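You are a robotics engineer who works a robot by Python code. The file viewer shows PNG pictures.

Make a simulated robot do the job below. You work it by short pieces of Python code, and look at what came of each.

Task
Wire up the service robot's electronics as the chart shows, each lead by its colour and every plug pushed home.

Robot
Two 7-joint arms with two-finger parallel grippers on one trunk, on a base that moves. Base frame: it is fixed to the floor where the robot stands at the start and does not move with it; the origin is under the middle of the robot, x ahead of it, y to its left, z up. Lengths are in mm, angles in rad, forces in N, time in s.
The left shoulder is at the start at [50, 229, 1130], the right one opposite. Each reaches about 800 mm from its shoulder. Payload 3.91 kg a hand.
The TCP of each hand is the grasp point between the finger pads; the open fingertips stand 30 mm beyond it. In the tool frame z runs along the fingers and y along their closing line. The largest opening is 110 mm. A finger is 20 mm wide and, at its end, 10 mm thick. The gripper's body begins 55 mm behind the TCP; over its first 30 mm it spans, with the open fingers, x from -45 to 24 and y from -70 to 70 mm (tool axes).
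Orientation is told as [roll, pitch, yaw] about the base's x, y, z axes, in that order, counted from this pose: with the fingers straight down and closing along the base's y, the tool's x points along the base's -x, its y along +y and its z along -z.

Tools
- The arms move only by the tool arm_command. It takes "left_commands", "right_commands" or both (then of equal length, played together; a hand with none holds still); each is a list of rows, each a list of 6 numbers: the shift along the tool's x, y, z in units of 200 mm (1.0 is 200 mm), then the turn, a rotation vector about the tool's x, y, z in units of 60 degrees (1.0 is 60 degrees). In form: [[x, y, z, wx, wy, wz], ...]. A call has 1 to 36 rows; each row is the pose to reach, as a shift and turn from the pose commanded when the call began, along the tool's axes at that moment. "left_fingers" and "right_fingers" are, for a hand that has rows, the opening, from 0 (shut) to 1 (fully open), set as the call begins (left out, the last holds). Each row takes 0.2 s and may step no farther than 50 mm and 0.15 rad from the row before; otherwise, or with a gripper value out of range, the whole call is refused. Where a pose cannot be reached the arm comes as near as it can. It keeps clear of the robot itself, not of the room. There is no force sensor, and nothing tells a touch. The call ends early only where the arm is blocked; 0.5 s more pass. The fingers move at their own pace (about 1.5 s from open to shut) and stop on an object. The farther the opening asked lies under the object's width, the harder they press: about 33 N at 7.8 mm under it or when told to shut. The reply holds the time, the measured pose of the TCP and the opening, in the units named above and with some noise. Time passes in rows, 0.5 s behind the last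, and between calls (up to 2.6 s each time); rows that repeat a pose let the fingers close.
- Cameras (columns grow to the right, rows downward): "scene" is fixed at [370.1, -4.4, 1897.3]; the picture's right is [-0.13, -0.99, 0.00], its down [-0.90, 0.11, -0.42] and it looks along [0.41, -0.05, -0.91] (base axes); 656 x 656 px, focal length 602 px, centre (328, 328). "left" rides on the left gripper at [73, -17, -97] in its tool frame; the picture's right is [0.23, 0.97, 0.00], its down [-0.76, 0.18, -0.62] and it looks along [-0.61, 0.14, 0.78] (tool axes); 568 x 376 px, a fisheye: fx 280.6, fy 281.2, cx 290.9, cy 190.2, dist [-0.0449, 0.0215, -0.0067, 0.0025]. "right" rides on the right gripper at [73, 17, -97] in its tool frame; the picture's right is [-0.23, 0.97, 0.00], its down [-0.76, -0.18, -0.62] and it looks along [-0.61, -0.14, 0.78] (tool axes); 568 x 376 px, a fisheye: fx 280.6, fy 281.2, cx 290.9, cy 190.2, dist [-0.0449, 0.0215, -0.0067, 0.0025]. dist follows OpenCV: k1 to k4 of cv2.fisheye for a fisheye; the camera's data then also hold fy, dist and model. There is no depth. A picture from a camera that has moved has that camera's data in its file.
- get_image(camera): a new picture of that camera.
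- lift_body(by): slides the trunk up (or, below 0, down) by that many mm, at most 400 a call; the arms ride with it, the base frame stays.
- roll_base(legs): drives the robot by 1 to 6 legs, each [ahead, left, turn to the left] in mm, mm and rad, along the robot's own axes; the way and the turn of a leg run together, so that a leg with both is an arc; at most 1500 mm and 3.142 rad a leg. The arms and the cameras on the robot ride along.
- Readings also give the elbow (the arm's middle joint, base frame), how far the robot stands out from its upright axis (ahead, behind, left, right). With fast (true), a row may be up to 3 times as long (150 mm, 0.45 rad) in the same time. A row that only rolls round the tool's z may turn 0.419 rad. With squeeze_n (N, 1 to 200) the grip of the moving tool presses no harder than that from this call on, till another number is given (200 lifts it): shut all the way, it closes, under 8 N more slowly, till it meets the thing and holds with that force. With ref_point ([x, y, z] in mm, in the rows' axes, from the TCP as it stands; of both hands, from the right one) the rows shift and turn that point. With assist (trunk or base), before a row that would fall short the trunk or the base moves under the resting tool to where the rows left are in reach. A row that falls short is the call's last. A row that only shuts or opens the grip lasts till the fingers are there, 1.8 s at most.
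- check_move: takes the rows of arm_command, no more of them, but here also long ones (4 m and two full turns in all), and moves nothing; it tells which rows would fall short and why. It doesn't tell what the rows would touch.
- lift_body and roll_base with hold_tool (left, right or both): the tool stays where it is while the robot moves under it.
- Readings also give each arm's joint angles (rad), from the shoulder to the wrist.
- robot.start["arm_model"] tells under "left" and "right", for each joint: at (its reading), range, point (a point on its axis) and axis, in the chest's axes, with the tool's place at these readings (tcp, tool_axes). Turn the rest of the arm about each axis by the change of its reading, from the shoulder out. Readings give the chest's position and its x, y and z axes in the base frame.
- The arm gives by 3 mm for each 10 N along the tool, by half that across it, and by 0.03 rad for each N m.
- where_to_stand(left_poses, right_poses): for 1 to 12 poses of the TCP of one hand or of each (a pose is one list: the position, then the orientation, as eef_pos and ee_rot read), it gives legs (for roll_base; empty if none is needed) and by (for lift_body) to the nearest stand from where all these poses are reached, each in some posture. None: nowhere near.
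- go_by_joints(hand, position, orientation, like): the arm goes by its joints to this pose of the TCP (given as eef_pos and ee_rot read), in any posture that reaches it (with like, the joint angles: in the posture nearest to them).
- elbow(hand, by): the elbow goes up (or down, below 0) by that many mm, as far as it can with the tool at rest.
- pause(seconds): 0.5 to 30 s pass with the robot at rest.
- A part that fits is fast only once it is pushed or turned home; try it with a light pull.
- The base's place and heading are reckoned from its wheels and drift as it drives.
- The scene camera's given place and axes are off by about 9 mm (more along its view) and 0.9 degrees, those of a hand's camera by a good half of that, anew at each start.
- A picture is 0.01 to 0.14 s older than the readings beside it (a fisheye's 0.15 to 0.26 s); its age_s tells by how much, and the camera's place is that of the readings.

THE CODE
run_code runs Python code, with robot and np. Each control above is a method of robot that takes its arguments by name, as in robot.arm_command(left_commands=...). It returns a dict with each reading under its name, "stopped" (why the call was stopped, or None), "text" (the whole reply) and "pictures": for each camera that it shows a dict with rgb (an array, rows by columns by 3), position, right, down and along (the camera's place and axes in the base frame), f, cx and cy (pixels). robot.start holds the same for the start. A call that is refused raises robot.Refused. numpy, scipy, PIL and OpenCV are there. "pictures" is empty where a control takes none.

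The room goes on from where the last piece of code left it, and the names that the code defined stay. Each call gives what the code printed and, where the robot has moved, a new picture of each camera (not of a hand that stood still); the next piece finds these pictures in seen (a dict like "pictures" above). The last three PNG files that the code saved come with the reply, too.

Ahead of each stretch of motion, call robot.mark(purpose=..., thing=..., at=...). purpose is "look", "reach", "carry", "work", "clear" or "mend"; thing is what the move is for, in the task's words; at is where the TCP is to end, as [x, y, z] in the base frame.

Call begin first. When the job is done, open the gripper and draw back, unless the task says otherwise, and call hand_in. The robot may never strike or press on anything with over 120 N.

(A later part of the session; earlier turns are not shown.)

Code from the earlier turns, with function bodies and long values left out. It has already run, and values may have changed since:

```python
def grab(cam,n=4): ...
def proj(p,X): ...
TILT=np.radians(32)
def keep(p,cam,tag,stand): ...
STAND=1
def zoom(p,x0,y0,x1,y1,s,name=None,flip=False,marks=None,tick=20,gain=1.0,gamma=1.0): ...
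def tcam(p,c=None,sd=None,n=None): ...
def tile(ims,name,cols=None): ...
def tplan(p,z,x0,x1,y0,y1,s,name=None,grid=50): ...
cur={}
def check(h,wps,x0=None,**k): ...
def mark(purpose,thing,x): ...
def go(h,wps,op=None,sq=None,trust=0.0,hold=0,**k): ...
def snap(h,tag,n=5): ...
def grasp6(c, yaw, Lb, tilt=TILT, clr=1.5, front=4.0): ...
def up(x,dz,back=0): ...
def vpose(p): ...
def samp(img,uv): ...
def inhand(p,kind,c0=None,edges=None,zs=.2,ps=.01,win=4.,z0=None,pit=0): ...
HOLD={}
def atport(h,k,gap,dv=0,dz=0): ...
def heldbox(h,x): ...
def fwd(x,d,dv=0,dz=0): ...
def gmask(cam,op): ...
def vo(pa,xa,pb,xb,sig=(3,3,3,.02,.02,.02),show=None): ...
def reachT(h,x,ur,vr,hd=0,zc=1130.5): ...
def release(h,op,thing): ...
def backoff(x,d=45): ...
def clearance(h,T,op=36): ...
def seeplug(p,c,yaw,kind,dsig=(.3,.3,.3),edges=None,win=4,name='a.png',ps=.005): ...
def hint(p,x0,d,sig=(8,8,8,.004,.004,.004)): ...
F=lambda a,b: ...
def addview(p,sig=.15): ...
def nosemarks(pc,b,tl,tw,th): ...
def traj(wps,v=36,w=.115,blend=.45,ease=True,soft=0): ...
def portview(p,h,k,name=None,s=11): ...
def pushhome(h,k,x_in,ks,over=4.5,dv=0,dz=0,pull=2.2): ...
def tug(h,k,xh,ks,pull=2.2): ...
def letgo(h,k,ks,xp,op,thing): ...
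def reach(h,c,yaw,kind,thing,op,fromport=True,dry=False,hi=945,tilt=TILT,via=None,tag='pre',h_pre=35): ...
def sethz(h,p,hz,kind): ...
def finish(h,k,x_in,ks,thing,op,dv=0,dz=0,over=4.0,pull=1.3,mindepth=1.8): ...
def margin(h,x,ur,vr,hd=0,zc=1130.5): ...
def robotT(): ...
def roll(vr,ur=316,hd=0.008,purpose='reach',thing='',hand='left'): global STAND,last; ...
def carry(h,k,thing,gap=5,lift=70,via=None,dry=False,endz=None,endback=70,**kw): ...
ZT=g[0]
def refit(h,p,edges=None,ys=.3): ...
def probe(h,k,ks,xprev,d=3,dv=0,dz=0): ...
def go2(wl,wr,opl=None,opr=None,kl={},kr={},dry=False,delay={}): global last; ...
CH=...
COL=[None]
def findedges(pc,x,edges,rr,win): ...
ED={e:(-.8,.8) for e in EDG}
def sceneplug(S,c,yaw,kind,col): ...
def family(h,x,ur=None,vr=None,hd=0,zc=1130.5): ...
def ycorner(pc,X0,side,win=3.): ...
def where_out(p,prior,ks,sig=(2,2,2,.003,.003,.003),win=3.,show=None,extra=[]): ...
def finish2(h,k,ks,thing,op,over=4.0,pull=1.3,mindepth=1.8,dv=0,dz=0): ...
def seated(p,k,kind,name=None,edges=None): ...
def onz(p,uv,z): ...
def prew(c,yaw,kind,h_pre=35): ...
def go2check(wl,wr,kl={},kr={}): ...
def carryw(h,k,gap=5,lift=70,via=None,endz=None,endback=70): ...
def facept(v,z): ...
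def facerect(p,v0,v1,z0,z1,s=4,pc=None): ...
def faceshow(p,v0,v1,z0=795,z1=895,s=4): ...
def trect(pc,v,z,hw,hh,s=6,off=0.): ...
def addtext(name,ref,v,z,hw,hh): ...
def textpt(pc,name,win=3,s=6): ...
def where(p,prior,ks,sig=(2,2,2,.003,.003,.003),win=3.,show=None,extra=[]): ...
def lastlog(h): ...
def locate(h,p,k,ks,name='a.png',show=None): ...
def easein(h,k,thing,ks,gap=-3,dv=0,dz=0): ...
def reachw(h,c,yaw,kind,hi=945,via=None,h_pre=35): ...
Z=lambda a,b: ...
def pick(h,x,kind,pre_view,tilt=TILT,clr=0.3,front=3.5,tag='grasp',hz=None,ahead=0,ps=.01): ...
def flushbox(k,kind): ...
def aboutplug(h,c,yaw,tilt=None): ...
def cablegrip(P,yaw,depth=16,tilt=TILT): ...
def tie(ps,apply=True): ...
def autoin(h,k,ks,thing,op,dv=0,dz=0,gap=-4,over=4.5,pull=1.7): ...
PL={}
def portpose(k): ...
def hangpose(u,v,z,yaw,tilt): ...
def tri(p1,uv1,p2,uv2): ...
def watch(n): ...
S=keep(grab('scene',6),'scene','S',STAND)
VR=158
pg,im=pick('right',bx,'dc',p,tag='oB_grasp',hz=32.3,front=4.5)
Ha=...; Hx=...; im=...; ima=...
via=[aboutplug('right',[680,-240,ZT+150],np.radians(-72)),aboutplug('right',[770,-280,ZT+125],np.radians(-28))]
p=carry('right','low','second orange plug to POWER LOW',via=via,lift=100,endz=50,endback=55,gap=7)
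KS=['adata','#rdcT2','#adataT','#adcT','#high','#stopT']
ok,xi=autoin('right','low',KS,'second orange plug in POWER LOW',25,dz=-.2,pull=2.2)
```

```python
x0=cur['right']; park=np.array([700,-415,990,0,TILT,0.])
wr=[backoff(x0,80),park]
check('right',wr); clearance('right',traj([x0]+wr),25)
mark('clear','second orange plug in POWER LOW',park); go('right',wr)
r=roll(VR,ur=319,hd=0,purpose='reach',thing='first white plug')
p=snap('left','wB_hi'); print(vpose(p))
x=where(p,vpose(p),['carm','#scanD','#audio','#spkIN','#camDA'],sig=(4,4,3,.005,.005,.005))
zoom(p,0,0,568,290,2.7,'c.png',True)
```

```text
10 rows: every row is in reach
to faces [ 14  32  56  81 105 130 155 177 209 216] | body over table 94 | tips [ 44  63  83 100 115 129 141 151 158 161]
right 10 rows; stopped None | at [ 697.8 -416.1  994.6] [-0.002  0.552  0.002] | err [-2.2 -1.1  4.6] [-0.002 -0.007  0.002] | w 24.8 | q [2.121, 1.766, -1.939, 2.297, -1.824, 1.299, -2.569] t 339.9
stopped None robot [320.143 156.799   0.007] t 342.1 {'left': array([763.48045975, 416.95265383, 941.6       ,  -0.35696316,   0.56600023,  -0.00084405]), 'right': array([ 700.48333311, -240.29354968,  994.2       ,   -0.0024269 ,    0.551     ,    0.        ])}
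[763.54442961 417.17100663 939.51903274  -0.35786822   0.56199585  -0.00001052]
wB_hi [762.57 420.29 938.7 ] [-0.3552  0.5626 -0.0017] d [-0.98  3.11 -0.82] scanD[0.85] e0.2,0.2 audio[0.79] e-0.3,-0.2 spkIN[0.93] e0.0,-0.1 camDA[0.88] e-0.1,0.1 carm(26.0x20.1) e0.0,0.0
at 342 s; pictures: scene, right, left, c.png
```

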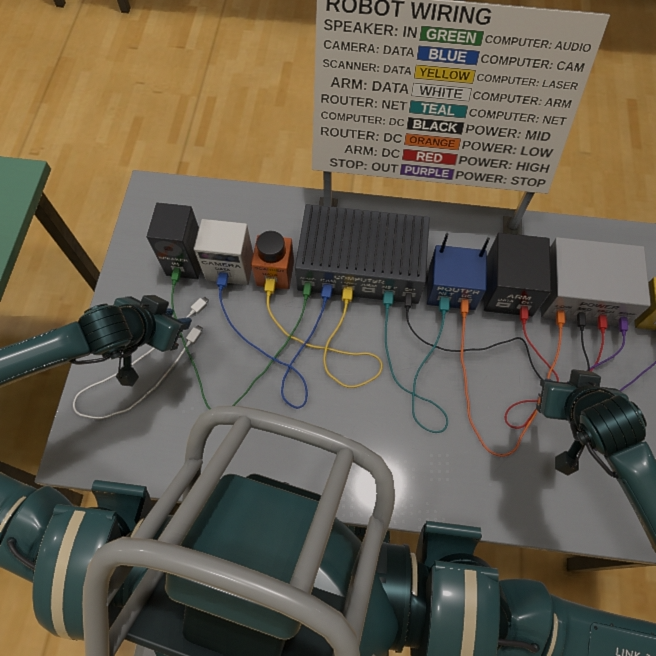

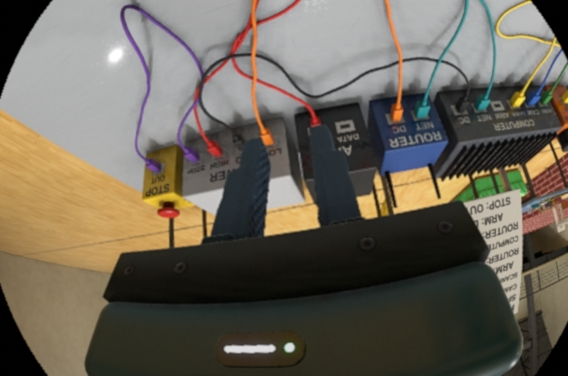

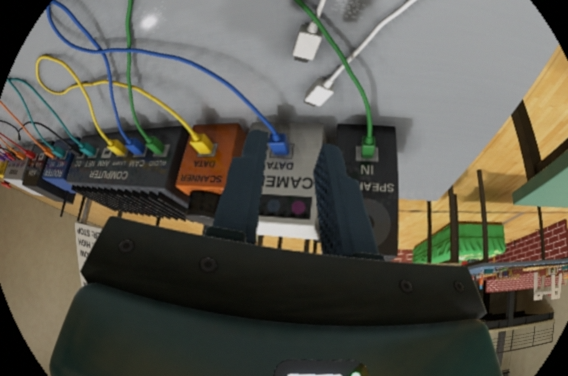

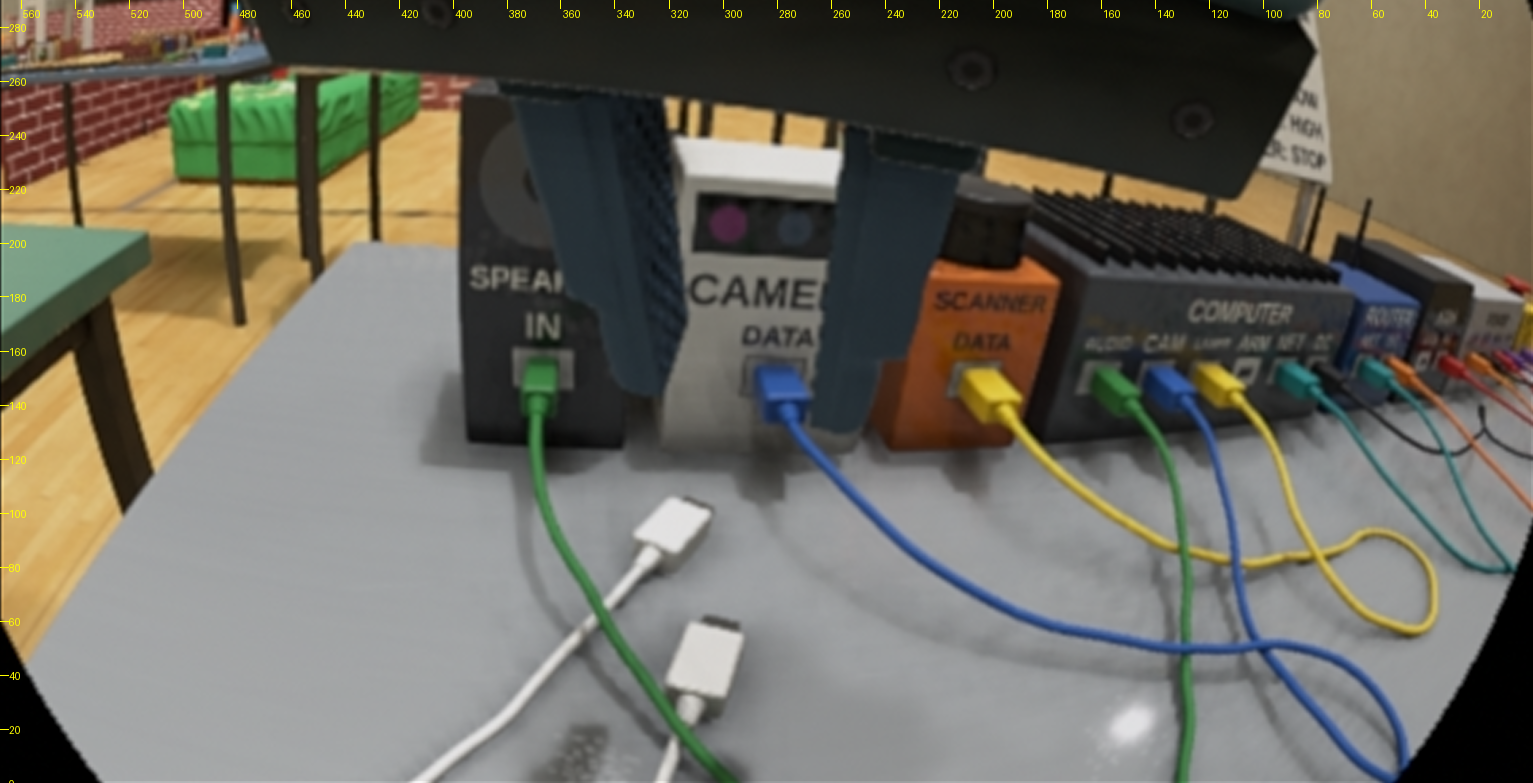

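```python
cur['left']=x.copy()
COL[0]=None
WB={}
ims=[]
for nm in('wB','wA'):
    cc,yy,_=PL[nm]
    b_,im=seeplug(p,cc,yy,'white',edges=ED,name=None,win=5); b_,im=seeplug(p,b_[:2],b_[3],'white',edges=ED,name=None,win=3); WB[nm]=b_; ims.append(im)
tile(ims,'a.png')
def track(view,z,us,v0,v1,col):
    pc=tcam(view); vs=np.arange(v0,v1,.25); o=[]
    for u in us:
        I=samp(view['rgb'],proj(pc,np.c_[np.full(len(vs),u),vs,np.full(len(vs),z)]))@np.array(CH[col]); I=np.clip(I-np.median(I),0,None); I[I<.5*I.max()]=0
        o.append((I@vs)/I.sum())
    return np.array(o)
us=np.array([770,780,790,800,810,820,830,840,850,860,870])
for hz in(4,10,16,22,28,34):
    print(hz,'scene',track(S,ZT+hz,us,395,500,'green').round(0),'hand',track(p,ZT+hz,us,395,500,'green').round(0))
```

```text
box [792.03 411.76 804.29] [-0.335 -0.     0.002] [28.02 17.23 12.11] | res ft:0.1 ft:-0.1 rt:-0.1 rt:-0.2 rb:-0.4 rb:2.5 lt:0.3 lt:-0.3 Rt:-0.3 Rt:-0.7 Rb:0.9 Rb:0.6 rl:-0.8 rl:0.0 rR:0.1 rR:-0.7 fR:0.1 fR:-0.3
box [792.04 411.76 804.29] [-0.334 -0.     0.002] [28.02 17.25 12.1 ] | res ft:0.1 ft:-0.1 rt:-0.1 rt:-0.2 rb:-0.4 rb:2.4 lt:0.3 lt:-0.3 Rt:-0.3 Rt:-0.7 Rb:0.9 Rb:0.6 rl:-0.7 rl:0.0 rR:0.1 rR:-0.7 fR:0.1 fR:-0.3
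box [857.95 417.4  804.31] [-0.676  0.001  0.   ] [28.16 12.87 11.91] | res ft:-0.1 ft:0.2 rt:-0.4 rt:0.8 rb:0.3 rb:1.0 lt:-0.2 lt:0.6 Rt:-0.5 Rt:-3.1 Rb:0.7 Rb:0.5 rl:-1.4 rl:-1.4 rR:1.4 rR:0.1 fR:-0.1 fR:-2.0
box [857.96 417.41 804.31] [-0.68   0.001  0.   ] [28.17 12.83 11.92] | res ft:-0.1 ft:0.2 rt:-0.3 rt:0.8 rb:0.4 rb:0.9 lt:-0.2 lt:0.6 Rt:-0.9 Rt:-2.9 Rb:1.0 Rb:0.5 rl:-1.4 rl:-1.4 rR:1.3 rR:0.0 fR:-0.1 fR:-2.0
4 scene [425. 431. 437. 443. 448. 453. 459. 465. 469. 472. 475.] hand [420. 425. 429. 434. 438. 442. 446. 450. 454. 458. 461.]
10 scene [425. 430. 437. 443. 447. 453. 459. 464. 468. 471. 473.] hand [423. 427. 432. 437. 441. 444. 448. 453. 457. 460. 463.]
16 scene [424. 430. 436. 442. 447. 452. 458. 463. 467. 469. 472.] hand [425. 430. 435. 439. 443. 446. 451. 455. 459. 461. 464.]
22 scene [423. 429. 436. 441. 446. 452. 458. 462. 465. 468. 470.] hand [428. 433. 437. 441. 445. 449. 454. 457. 460. 462. 464.]
28 scene [423. 429. 435. 440. 445. 451. 457. 461. 464. 467. 468.] hand [431. 435. 440. 443. 447. 452. 456. 459. 461. 463. 464.]
34 scene [423. 429. 435. 439. 445. 451. 456. 460. 463. 465. 466.] hand [433. 438. 442. 446. 450. 454. 458. 460. 462. 463. 465.]
at 342 s; pictures: a.png
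```

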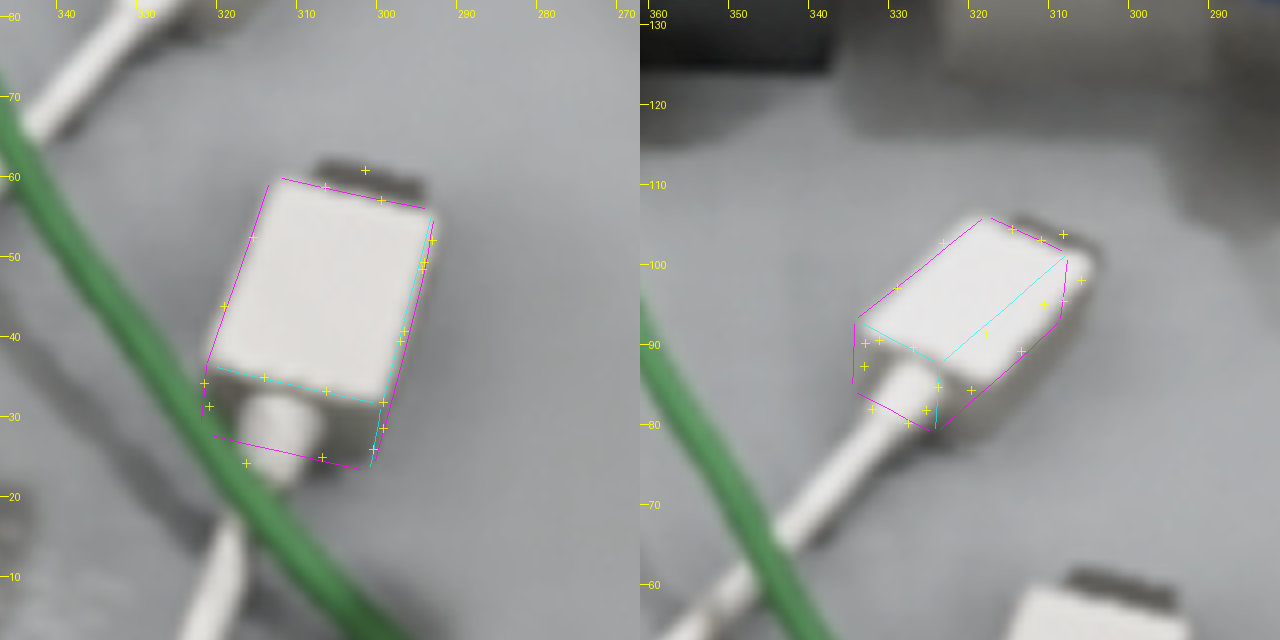

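```python
bW=WB['wB']; GW=grasp6(bW[:2],bW[3],28)
mark('reach','first white plug',GW)
go('left',[up(GW,38,-12)],soft=2,v=28)
p=snap('left','wB_pre')
x=where(p,vpose(p)+np.r_[-1,3,-.8,0,0,0],['#scanD','#audio','#spkIN','#camDA'],sig=(3,3,2,.004,.004,.004))
bx,im=seeplug(p,bW[:2],bW[3],'white',edges=ED,name=None,win=5); bx,im=seeplug(p,bx[:2],bx[3],'white',edges=ED,win=3); im.save('a.png')
b_,im=seeplug(p,[857,415],-.58,'white',edges=ED,name=None,win=3,dsig=(.05,.05,.05)); b_,im=seeplug(p,b_[:2],b_[3],'white',edges=ED,name=None,win=3,dsig=(.05,.05,.05)); im.save('b.png'); WB['wA']=b_
```

```text
left 7 rows; stopped None | at [789.2 410.5 871.8] [-0.335  0.561  0.   ] | err [-0.6 -2.   3.2] [-0.001  0.002  0.   ] | w 27.6 | q [1.758, 1.126, -2.122, 2.082, -2.145, 0.778, -2.267] t 343.6
wB_pre [789.82 412.61 869.72] [-0.3395  0.5582  0.001 ] d [ 0.87 -1.7   0.21] scanD[0.86] e0.3,0.1 audio[0.84] e-0.2,-0.1 spkIN[0.69] e0.1,0.2 camDA[0.93] e-0.1,-0.0
box [792.88 412.17 804.27] [-0.322 -0.     0.003] [28.   17.36 12.  ] | res ft:0.1 ft:-0.1 rt:0.1 rt:-0.1 rb:-0.7 rb:0.4 lt:0.5 lt:-0.6 Rt:-0.6 Rt:-1.4 Rb:2.2 Rb:1.6 rl:-1.6 rl:-0.1 rR:-0.6 rR:-1.4 fR:0.2 fR:-0.3
box [792.9  412.18 804.27] [-0.322 -0.     0.004] [28.01 17.37 12.  ] | res ft:0.1 ft:-0.1 rt:0.1 rt:-0.1 rb:-0.8 rb:0.5 lt:0.5 lt:-0.6 Rt:-0.6 Rt:-1.4 Rb:2.2 Rb:1.6 rl:-1.6 rl:-0.1 rR:-0.6 rR:-1.4 fR:0.2 fR:-0.3
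box [857.65 415.22 804.04] [-0.593 -0.001  0.001] [27.99 17.99 11.97] | res ft:0.2 ft:0.0 rt:0.5 rt:0.6 rb:-2.3 rb:-1.7 lt:-0.0 lt:-2.0 Rt:-0.4 Rt:-0.1 Rb:0.4 Rb:0.4 rl:0.1 rl:-0.6 rR:0.5 rR:-0.2 fR:1.1 fR:-0.3
box [857.68 415.21 804.03] [-0.591 -0.001  0.001] [27.99 17.99 11.97] | res ft:0.2 ft:0.0 rt:0.5 rt:0.6 rb:-2.3 rb:-1.7 lt:-0.0 lt:-2.0 Rt:-0.3 Rt:-0.1 Rb:0.4 Rb:0.4 rl:0.2 rl:-0.6 rR:0.3 rR:-0.2 fR:1.1 fR:-0.4
at 344 s; pictures: scene, left, a.png, b.png
```

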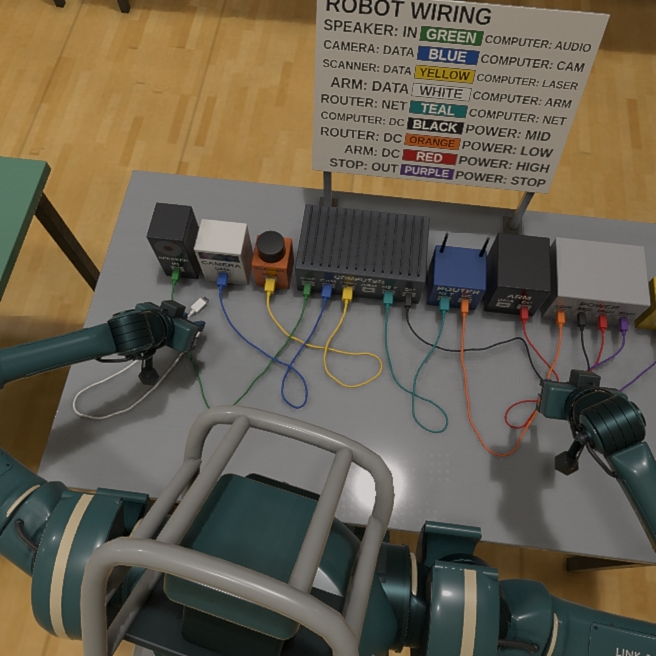

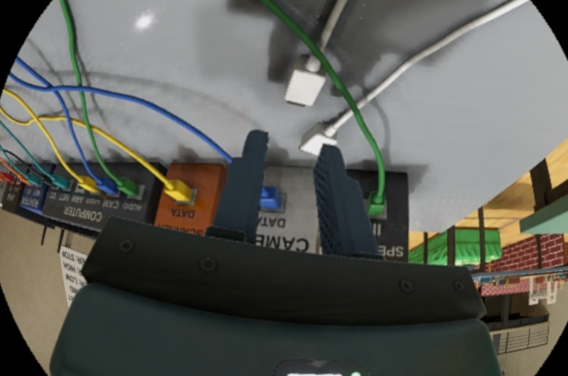

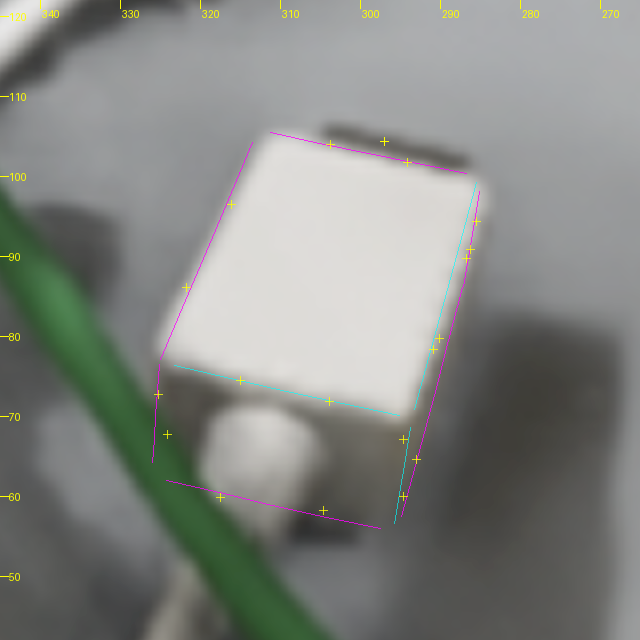

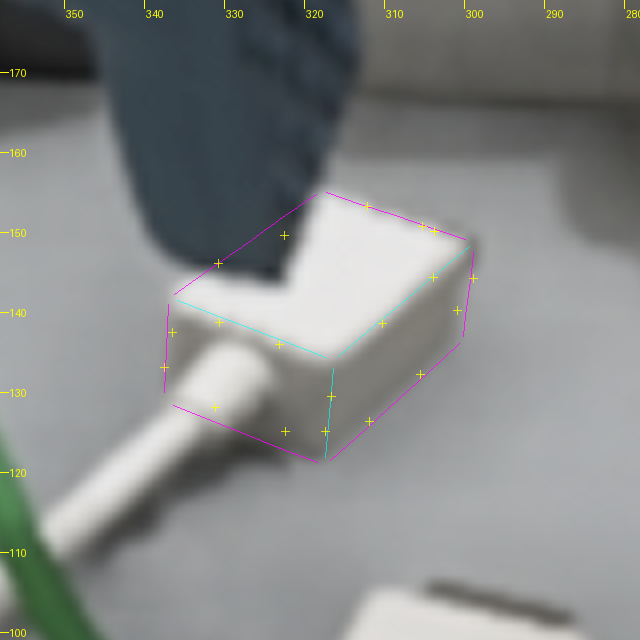

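```python
bx[3]=-.335
pg,im=pick('left',bx,'white',p,tag='wB_grasp',hz=31.6,front=3.8,ahead=15); im.save('a.png')
zoom(pg,200,0,420,200,5,'c.png',True)
```

```text
left 7 rows; stopped None | at [780.4 413.3 830.2] [-0.328  0.563  0.001] | err [ 0.9 -3.5  0.8] [0.007 0.004 0.001] | w 27.6 | q [1.634, 1.119, -2.128, 2.063, -2.313, 0.724, -2.164] t 345.4
left 1 rows; stopped None | at [779.9 413.4 830.3] [-0.329  0.566 -0.001] | err [ 0.4 -3.4  0.9] [ 0.006  0.007 -0.001] | w 16.7 | q [1.632, 1.121, -2.128, 2.063, -2.314, 0.723, -2.162] t 346.2
z readings over table [31.9 32.  31.4] aim 31.0
box [793.62 411.93 804.38] [-0.335  0.004 -0.001] [28.05 18.96 12.01] | res ft:-0.1 ft:-0.1 rt:-0.3 rt:0.2 lt:-0.1 lt:-0.0 rl:0.1 rl:0.2 rR:-0.2 rR:-0.4
in tool [ 1.06  0.03 29.56] axis [-0.846 -0.     0.532] pitch to tool 32.17
height used 31.6
at 346 s; pictures: scene, left, a.png, c.png
```

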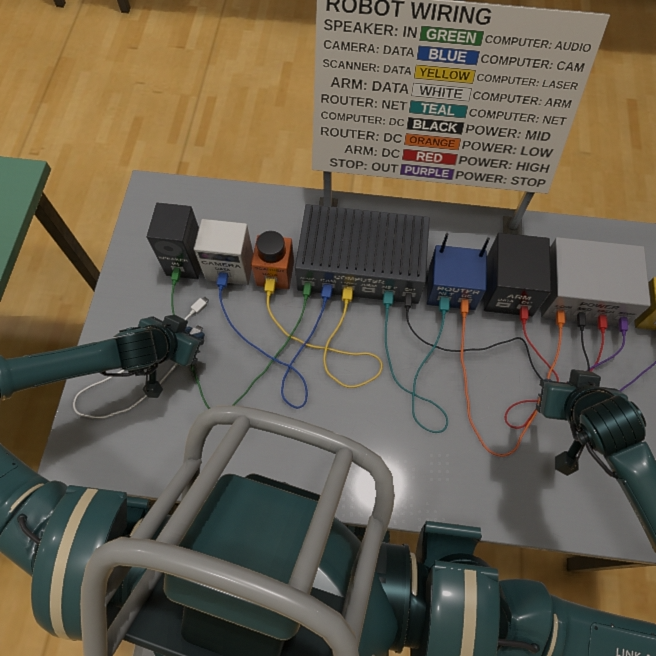

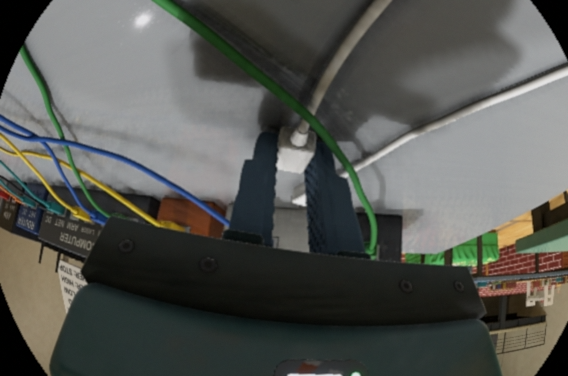

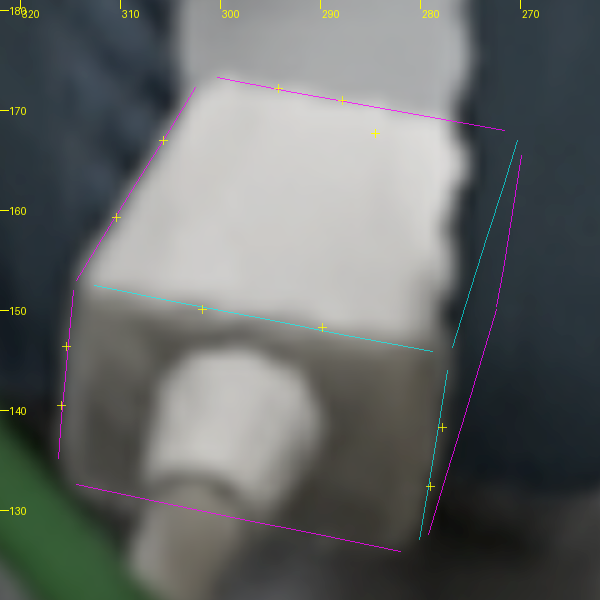

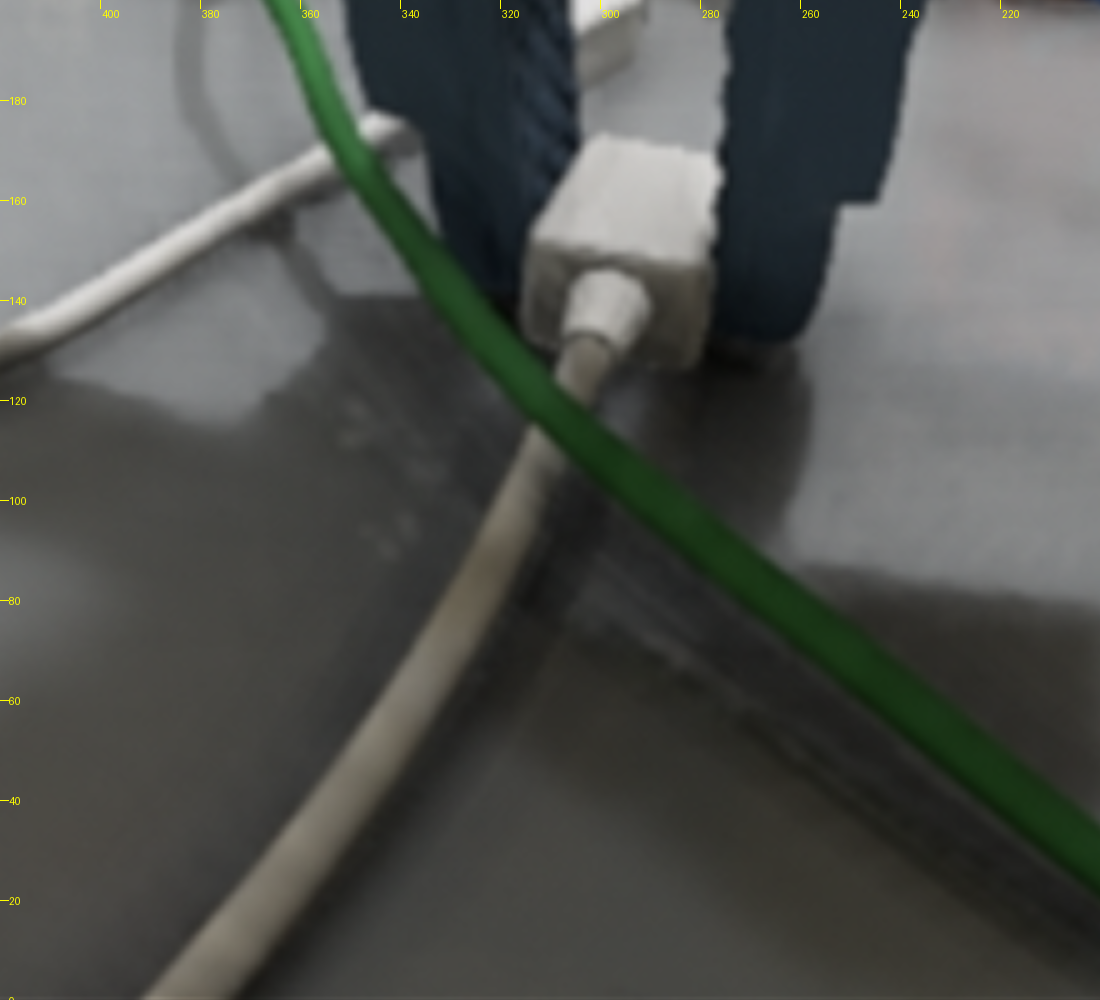

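```python
HOLD['left']['c'][1]=.4
h0=ZT+6
T1=atport('left','carm',7,0,1.5); e=up(T1,42,62); e[3]=-.03
W=[aboutplug('left',[808,397,h0+13],-.36),aboutplug('left',[803,358,h0+58],-.36),aboutplug('left',[800,230,h0+80],-.2),e,up(T1,0,25),T1]
kw=dict(v=26,blend=.4,soft=4)
r=check('left',W,**kw); clearance('left',traj([cur['left']]+W,**kw),18)
if 'every row' in r['text']:
    mark('carry','first white plug to COMPUTER ARM',atport('left','carm',-9))
    go('left',W,**kw)
    p=snap('left','carm_port')
    KS=['#audio','#ccamT','#cdcT','#rnetT','#rdcT','#scanD']
    x=locate('left',p,'carm',KS)
```

```text
23 rows: every row is in reach
to faces [ 97  90  91  93  96 102 103 104 103 101  98  94  91  86  78  63  47  33  25  22  21  20  20] | body over table 55 | tips [ 6 19 38 53 62 67 72 75 78 79 80 79 79 77 71 55 39 35 35 35 35 35 35]
left 23 rows; stopped None | at [876.8  78.7 865.3] [ 0.012  0.563 -0.006] | err [ 1.6 -1.9  1.1] [ 0.005  0.002 -0.006] | w 16.6 | q [1.538, -0.066, -1.873, 1.237, -2.093, 1.178, -1.628] t 351.3
carm_port [875.7   78.91 863.37] [ 0.0175  0.563  -0.0039] d [-0.4   0.72 -0.73] audio[0.94] e-0.2,-0.1 ccamT[0.99] e-0.1,-0.0 cdcT[0.96] e0.1,-0.0 rnetT[0.96] e0.0,-0.0 rdcT[0.97] e-0.1,0.0 scanD[0.83] e0.2,0.1
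carm_port [875.7   78.89 863.37] [ 0.0177  0.563  -0.0039] d [ 0.   -0.01 -0.  ] audio[0.95] e-0.2,-0.1 ccamT[0.99] e-0.1,-0.0 cdcT[0.96] e0.1,-0.0 rnetT[0.96] e0.0,-0.0 rdcT[0.97] e-0.1,0.0 scanD[0.83] e0.2,0.1
tip-port [-6.45 -1.48  0.76]
at 351 s; pictures: scene, left, a.png
```

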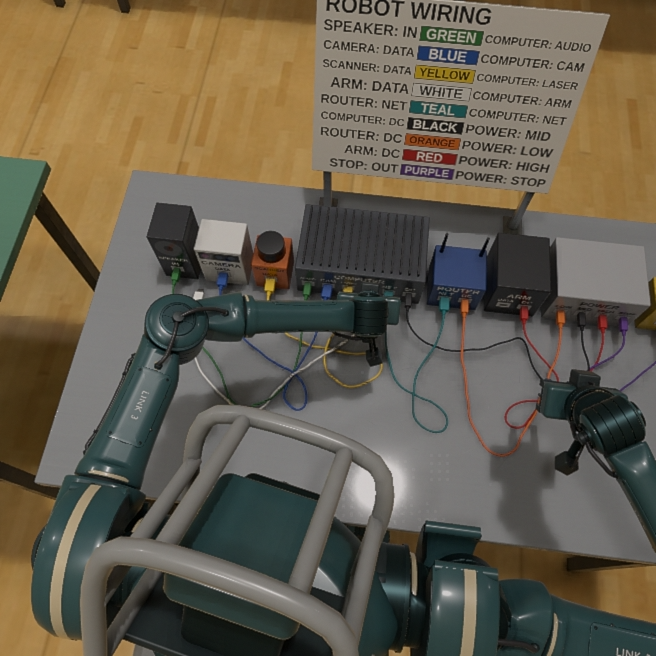

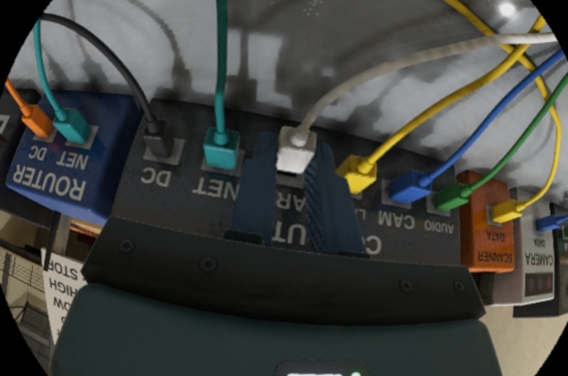

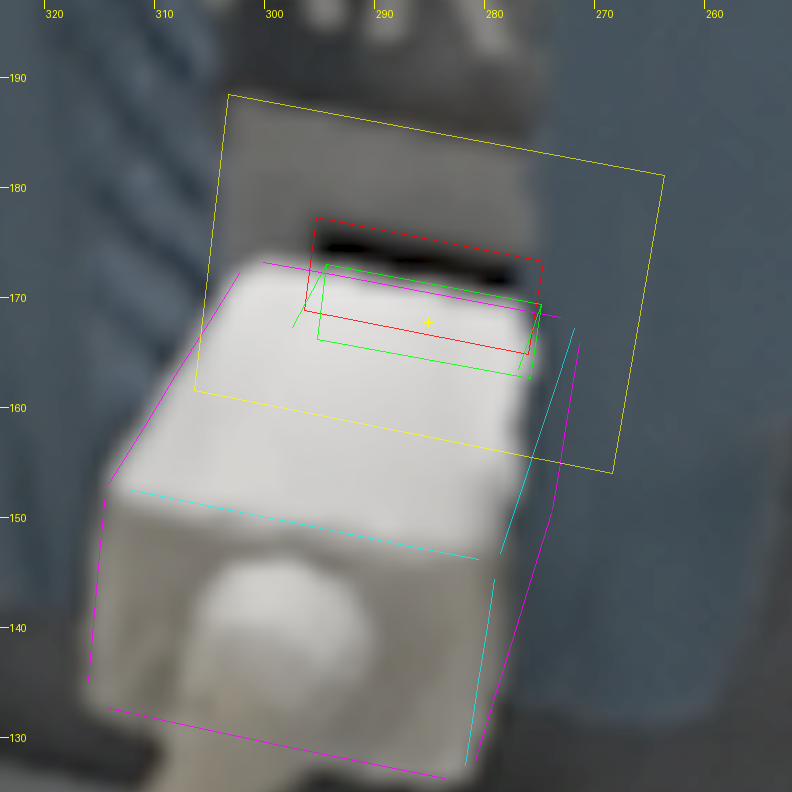

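```python
ok,xi=autoin('left','carm',KS,'first white plug in COMPUTER ARM',27,pull=2.0)
print(ok)
```

```text
left 7 rows; stopped None | at [886.1  79.3 865.2] [0.003 0.559 0.004] | err [-0.1 -1.4  2.5] [-0.004 -0.002  0.004] | w 16.6 | q [1.532, -0.077, -1.871, 1.187, -2.075, 1.164, -1.681] t 352.9
carm_in [884.51  79.7  862.72] [0.0081 0.5598 0.0055] d [-1.65 -0.31 -1.21] audio[0.95] e-0.2,-0.1 ccamT[0.99] e-0.1,-0.0 cdcT[0.97] e0.1,-0.0 rnetT[0.96] e-0.0,0.0 rdcT[0.97] e-0.1,0.0 scanD[0.83] e0.2,0.1
tip-port [ 2.28 -0.79 -0.  ] off aim [-1.678 -0.995  0.056  0.001 -0.002  0.006]
left 6 rows; stopped None | at [893.2  79.3 864.7] [0.007 0.551 0.007] | err [-2.5 -1.9  2. ] [-0.    -0.01   0.007] | w 16.6 | q [1.527, -0.091, -1.866, 1.136, -2.056, 1.155, -1.721] t 354.2
carm_home [891.86  80.17 862.68] [0.0104 0.5615 0.0067] d [ 0.67 -0.58  0.02] audio[0.95] e-0.2,-0.0 ccamT[0.98] e-0.1,-0.0 cdcT[0.96] e0.1,-0.0 rnetT[0.96] e-0.0,0.0 rdcT[0.97] e-0.1,0.0 scanD[0.84] e0.3,0.1
HOME tip-port [ 9.67 -0.21  0.02] held back [ 3.826  1.002 -0.015 -0.003 -0.    -0.007]
left 4 rows; stopped None | at [892.8  79.4 864.3] [0.004 0.565 0.003] | err [ 3.  -1.7  1.6] [-0.003  0.004  0.003] | w 16.6 | q [1.531, -0.082, -1.871, 1.161, -2.075, 1.152, -1.696] t 355.1
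carm_pull [892.04  80.26 862.64] [0.0083 0.5615 0.0056] d [ 0.18  0.1  -0.04] audio[0.94] e-0.2,-0.1 ccamT[0.98] e-0.1,-0.0 cdcT[0.96] e0.2,-0.0 rnetT[0.96] e-0.0,-0.0 rdcT[0.97] e-0.1,0.1 scanD[0.86] e0.2,0.1
PULL tip-port [ 9.85 -0.22 -0.02] moved [ 0.18 -0.01 -0.04] cmd-actual [-2.182  0.865  0.021 -0.001 -0.    -0.006]
left 1 rows; stopped None | at [891.2  80.1 865.4] [0.004 0.565 0.003] | err [ 1.3 -1.   2.7] [-0.003  0.004  0.003] | w 26.6 | q [1.531, -0.082, -1.873, 1.164, -2.077, 1.152, -1.693] t 355.7
carm_free [890.65  79.94 862.46] [0.0075 0.5614 0.004 ] d [ 0.8  -1.19 -0.21] audio[0.94] e-0.2,-0.1 ccamT[0.98] e-0.1,-0.0 cdcT[0.97] e0.1,-0.0 rnetT[0.96] e-0.0,0.0 rdcT[0.97] e-0.1,0.0 scanD[0.82] e0.2,0.1
sprang [-1.386 -0.324 -0.185 -0.001 -0.    -0.002]
True
at 356 s; pictures: scene, left, a.png
```

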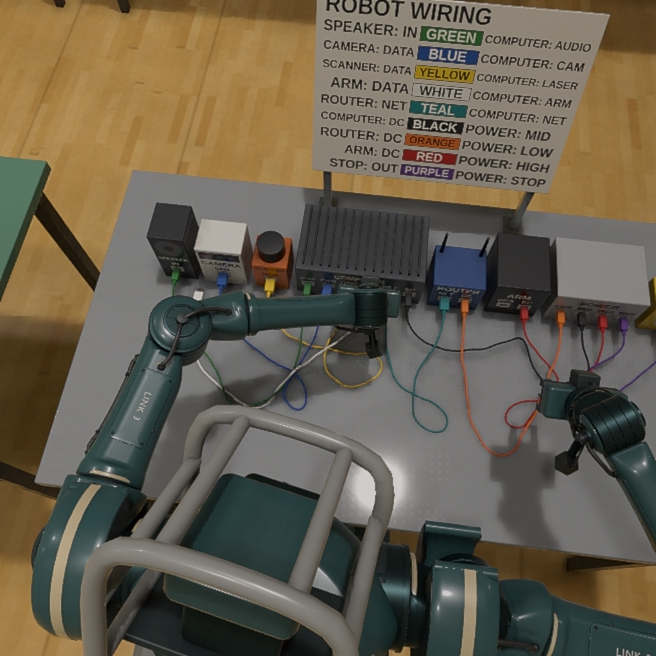

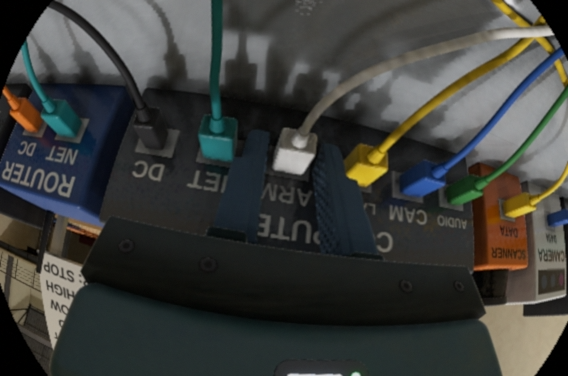

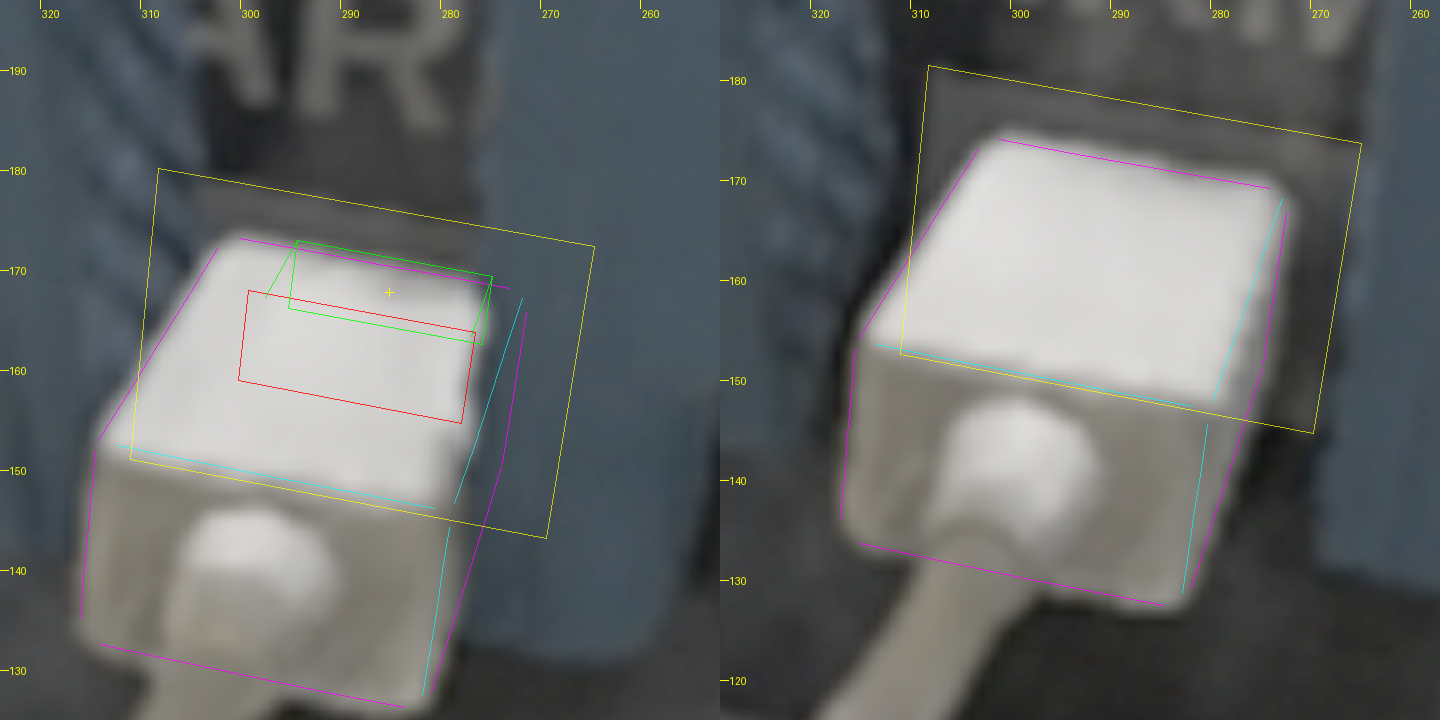

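```python
S=keep(grab('scene',6),'scene','S',STAND)
tplan(S,ZT+4,600,950,30,530,3,'a.png',50)
```

```text
at 356 s; pictures: a.png
```

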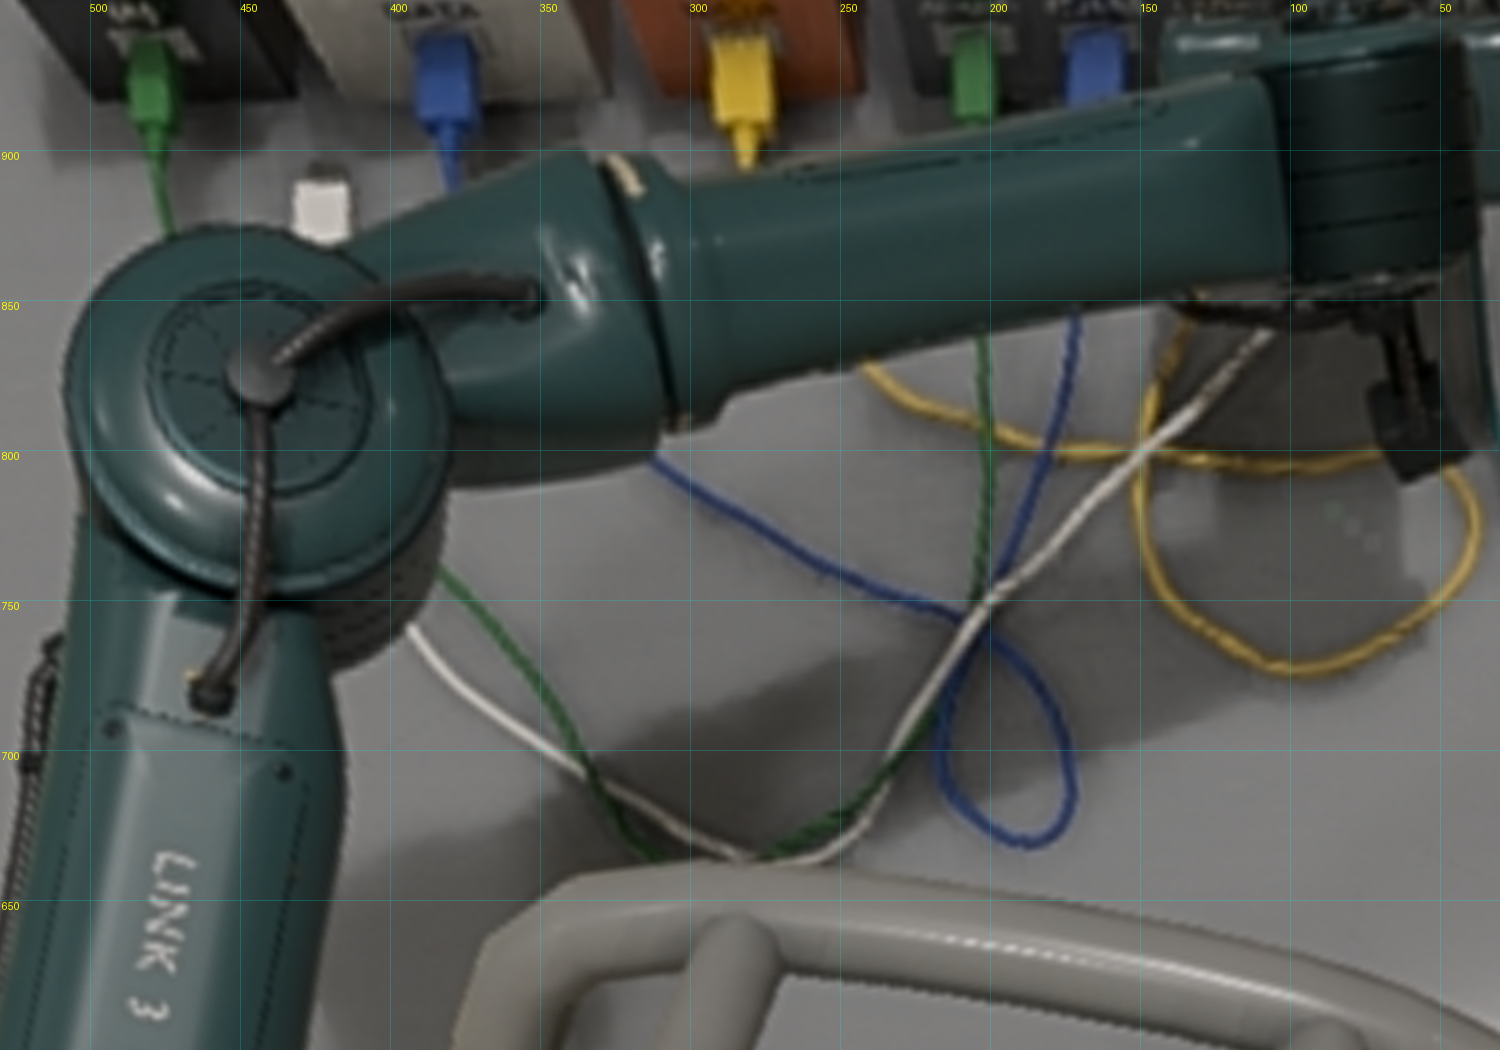

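```python
cA=np.array([875.,422.]); GA,WA=reachw('left',cA,0.0,'white',hi=940)
r=check('left',WA,soft=3); clearance('left',traj([cur['left']]+WA,soft=3),30)
if 'every row' in r['text']:
    mark('reach','second white plug',GA); go('left',WA,op=30,soft=3)
    p=snap('left','wA_pre')
    x=where(p,vpose(p)+np.r_[-.5,1,-.8,0,0,0],['#scanD','#audio','#camDA'],sig=(3,3,2,.004,.004,.004))
    COL[0]=None
    bx,im=seeplug(p,cA,0,'white',edges=ED,name=None,win=5,dsig=(.1,.1,.1)); bx,im=seeplug(p,bx[:2],bx[3],'white',edges=ED,win=3,dsig=(.2,.2,.2)); im.save('a.png')
    S=keep(grab('scene',6),'scene','S',STAND)
    tplan(S,ZT+4,620,930,50,500,3.5,'b.png',50)
```

```text
17 rows: every row is in reach
to faces [13 29 42 46 46 46 46 46 46 47 46 44 42 41 40 40 40] | body over table 86 | tips [ 45  66  87  97 102 105 106 105 101  96  86  67  48  38  37  37  36]
left 17 rows; stopped None | at [856.3 422.3 867.5] [-0.008  0.56   0.003] | err [3.7 0.3 1.9] [-0.008  0.001  0.003] | w 29.5 | q [1.66, 0.949, -1.995, 1.848, -2.162, 0.916, -1.988] t 359.2
wA_pre [857.05 423.24 865.8 ] [-0.0115  0.5588  0.0009] d [ 0.27 -0.16 -0.18] scanD[0.90] e0.2,0.1 audio[0.90] e-0.2,-0.1 camDA[0.79] e-0.1,-0.0
box [873.35 420.9  804.24] [0.034 0.001 0.003] [28.02 17.77 12.04] | res ft:0.0 ft:-0.2 rt:0.0 rt:-0.1 rb:0.7 rb:0.1 lt:0.2 lt:-0.8 Rt:1.2 Rt:-0.6 Rb:0.4 Rb:2.0 rl:-0.8 rl:-0.6 rR:0.1 rR:-0.5 fR:0.2 fR:-0.2
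box [873.25 420.81 804.29] [0.028 0.    0.002] [28.05 17.44 12.12] | res ft:0.1 ft:-0.2 rt:-0.0 rt:-0.1 rb:0.6 rb:-0.0 lt:0.5 lt:-0.3 Rt:0.9 Rt:-0.7 Rb:0.2 Rb:2.0 rl:-0.5 rl:-0.3 rR:-0.1 rR:-0.7 fR:0.2 fR:-0.2
at 359 s; pictures: scene, left, a.png, b.png
```

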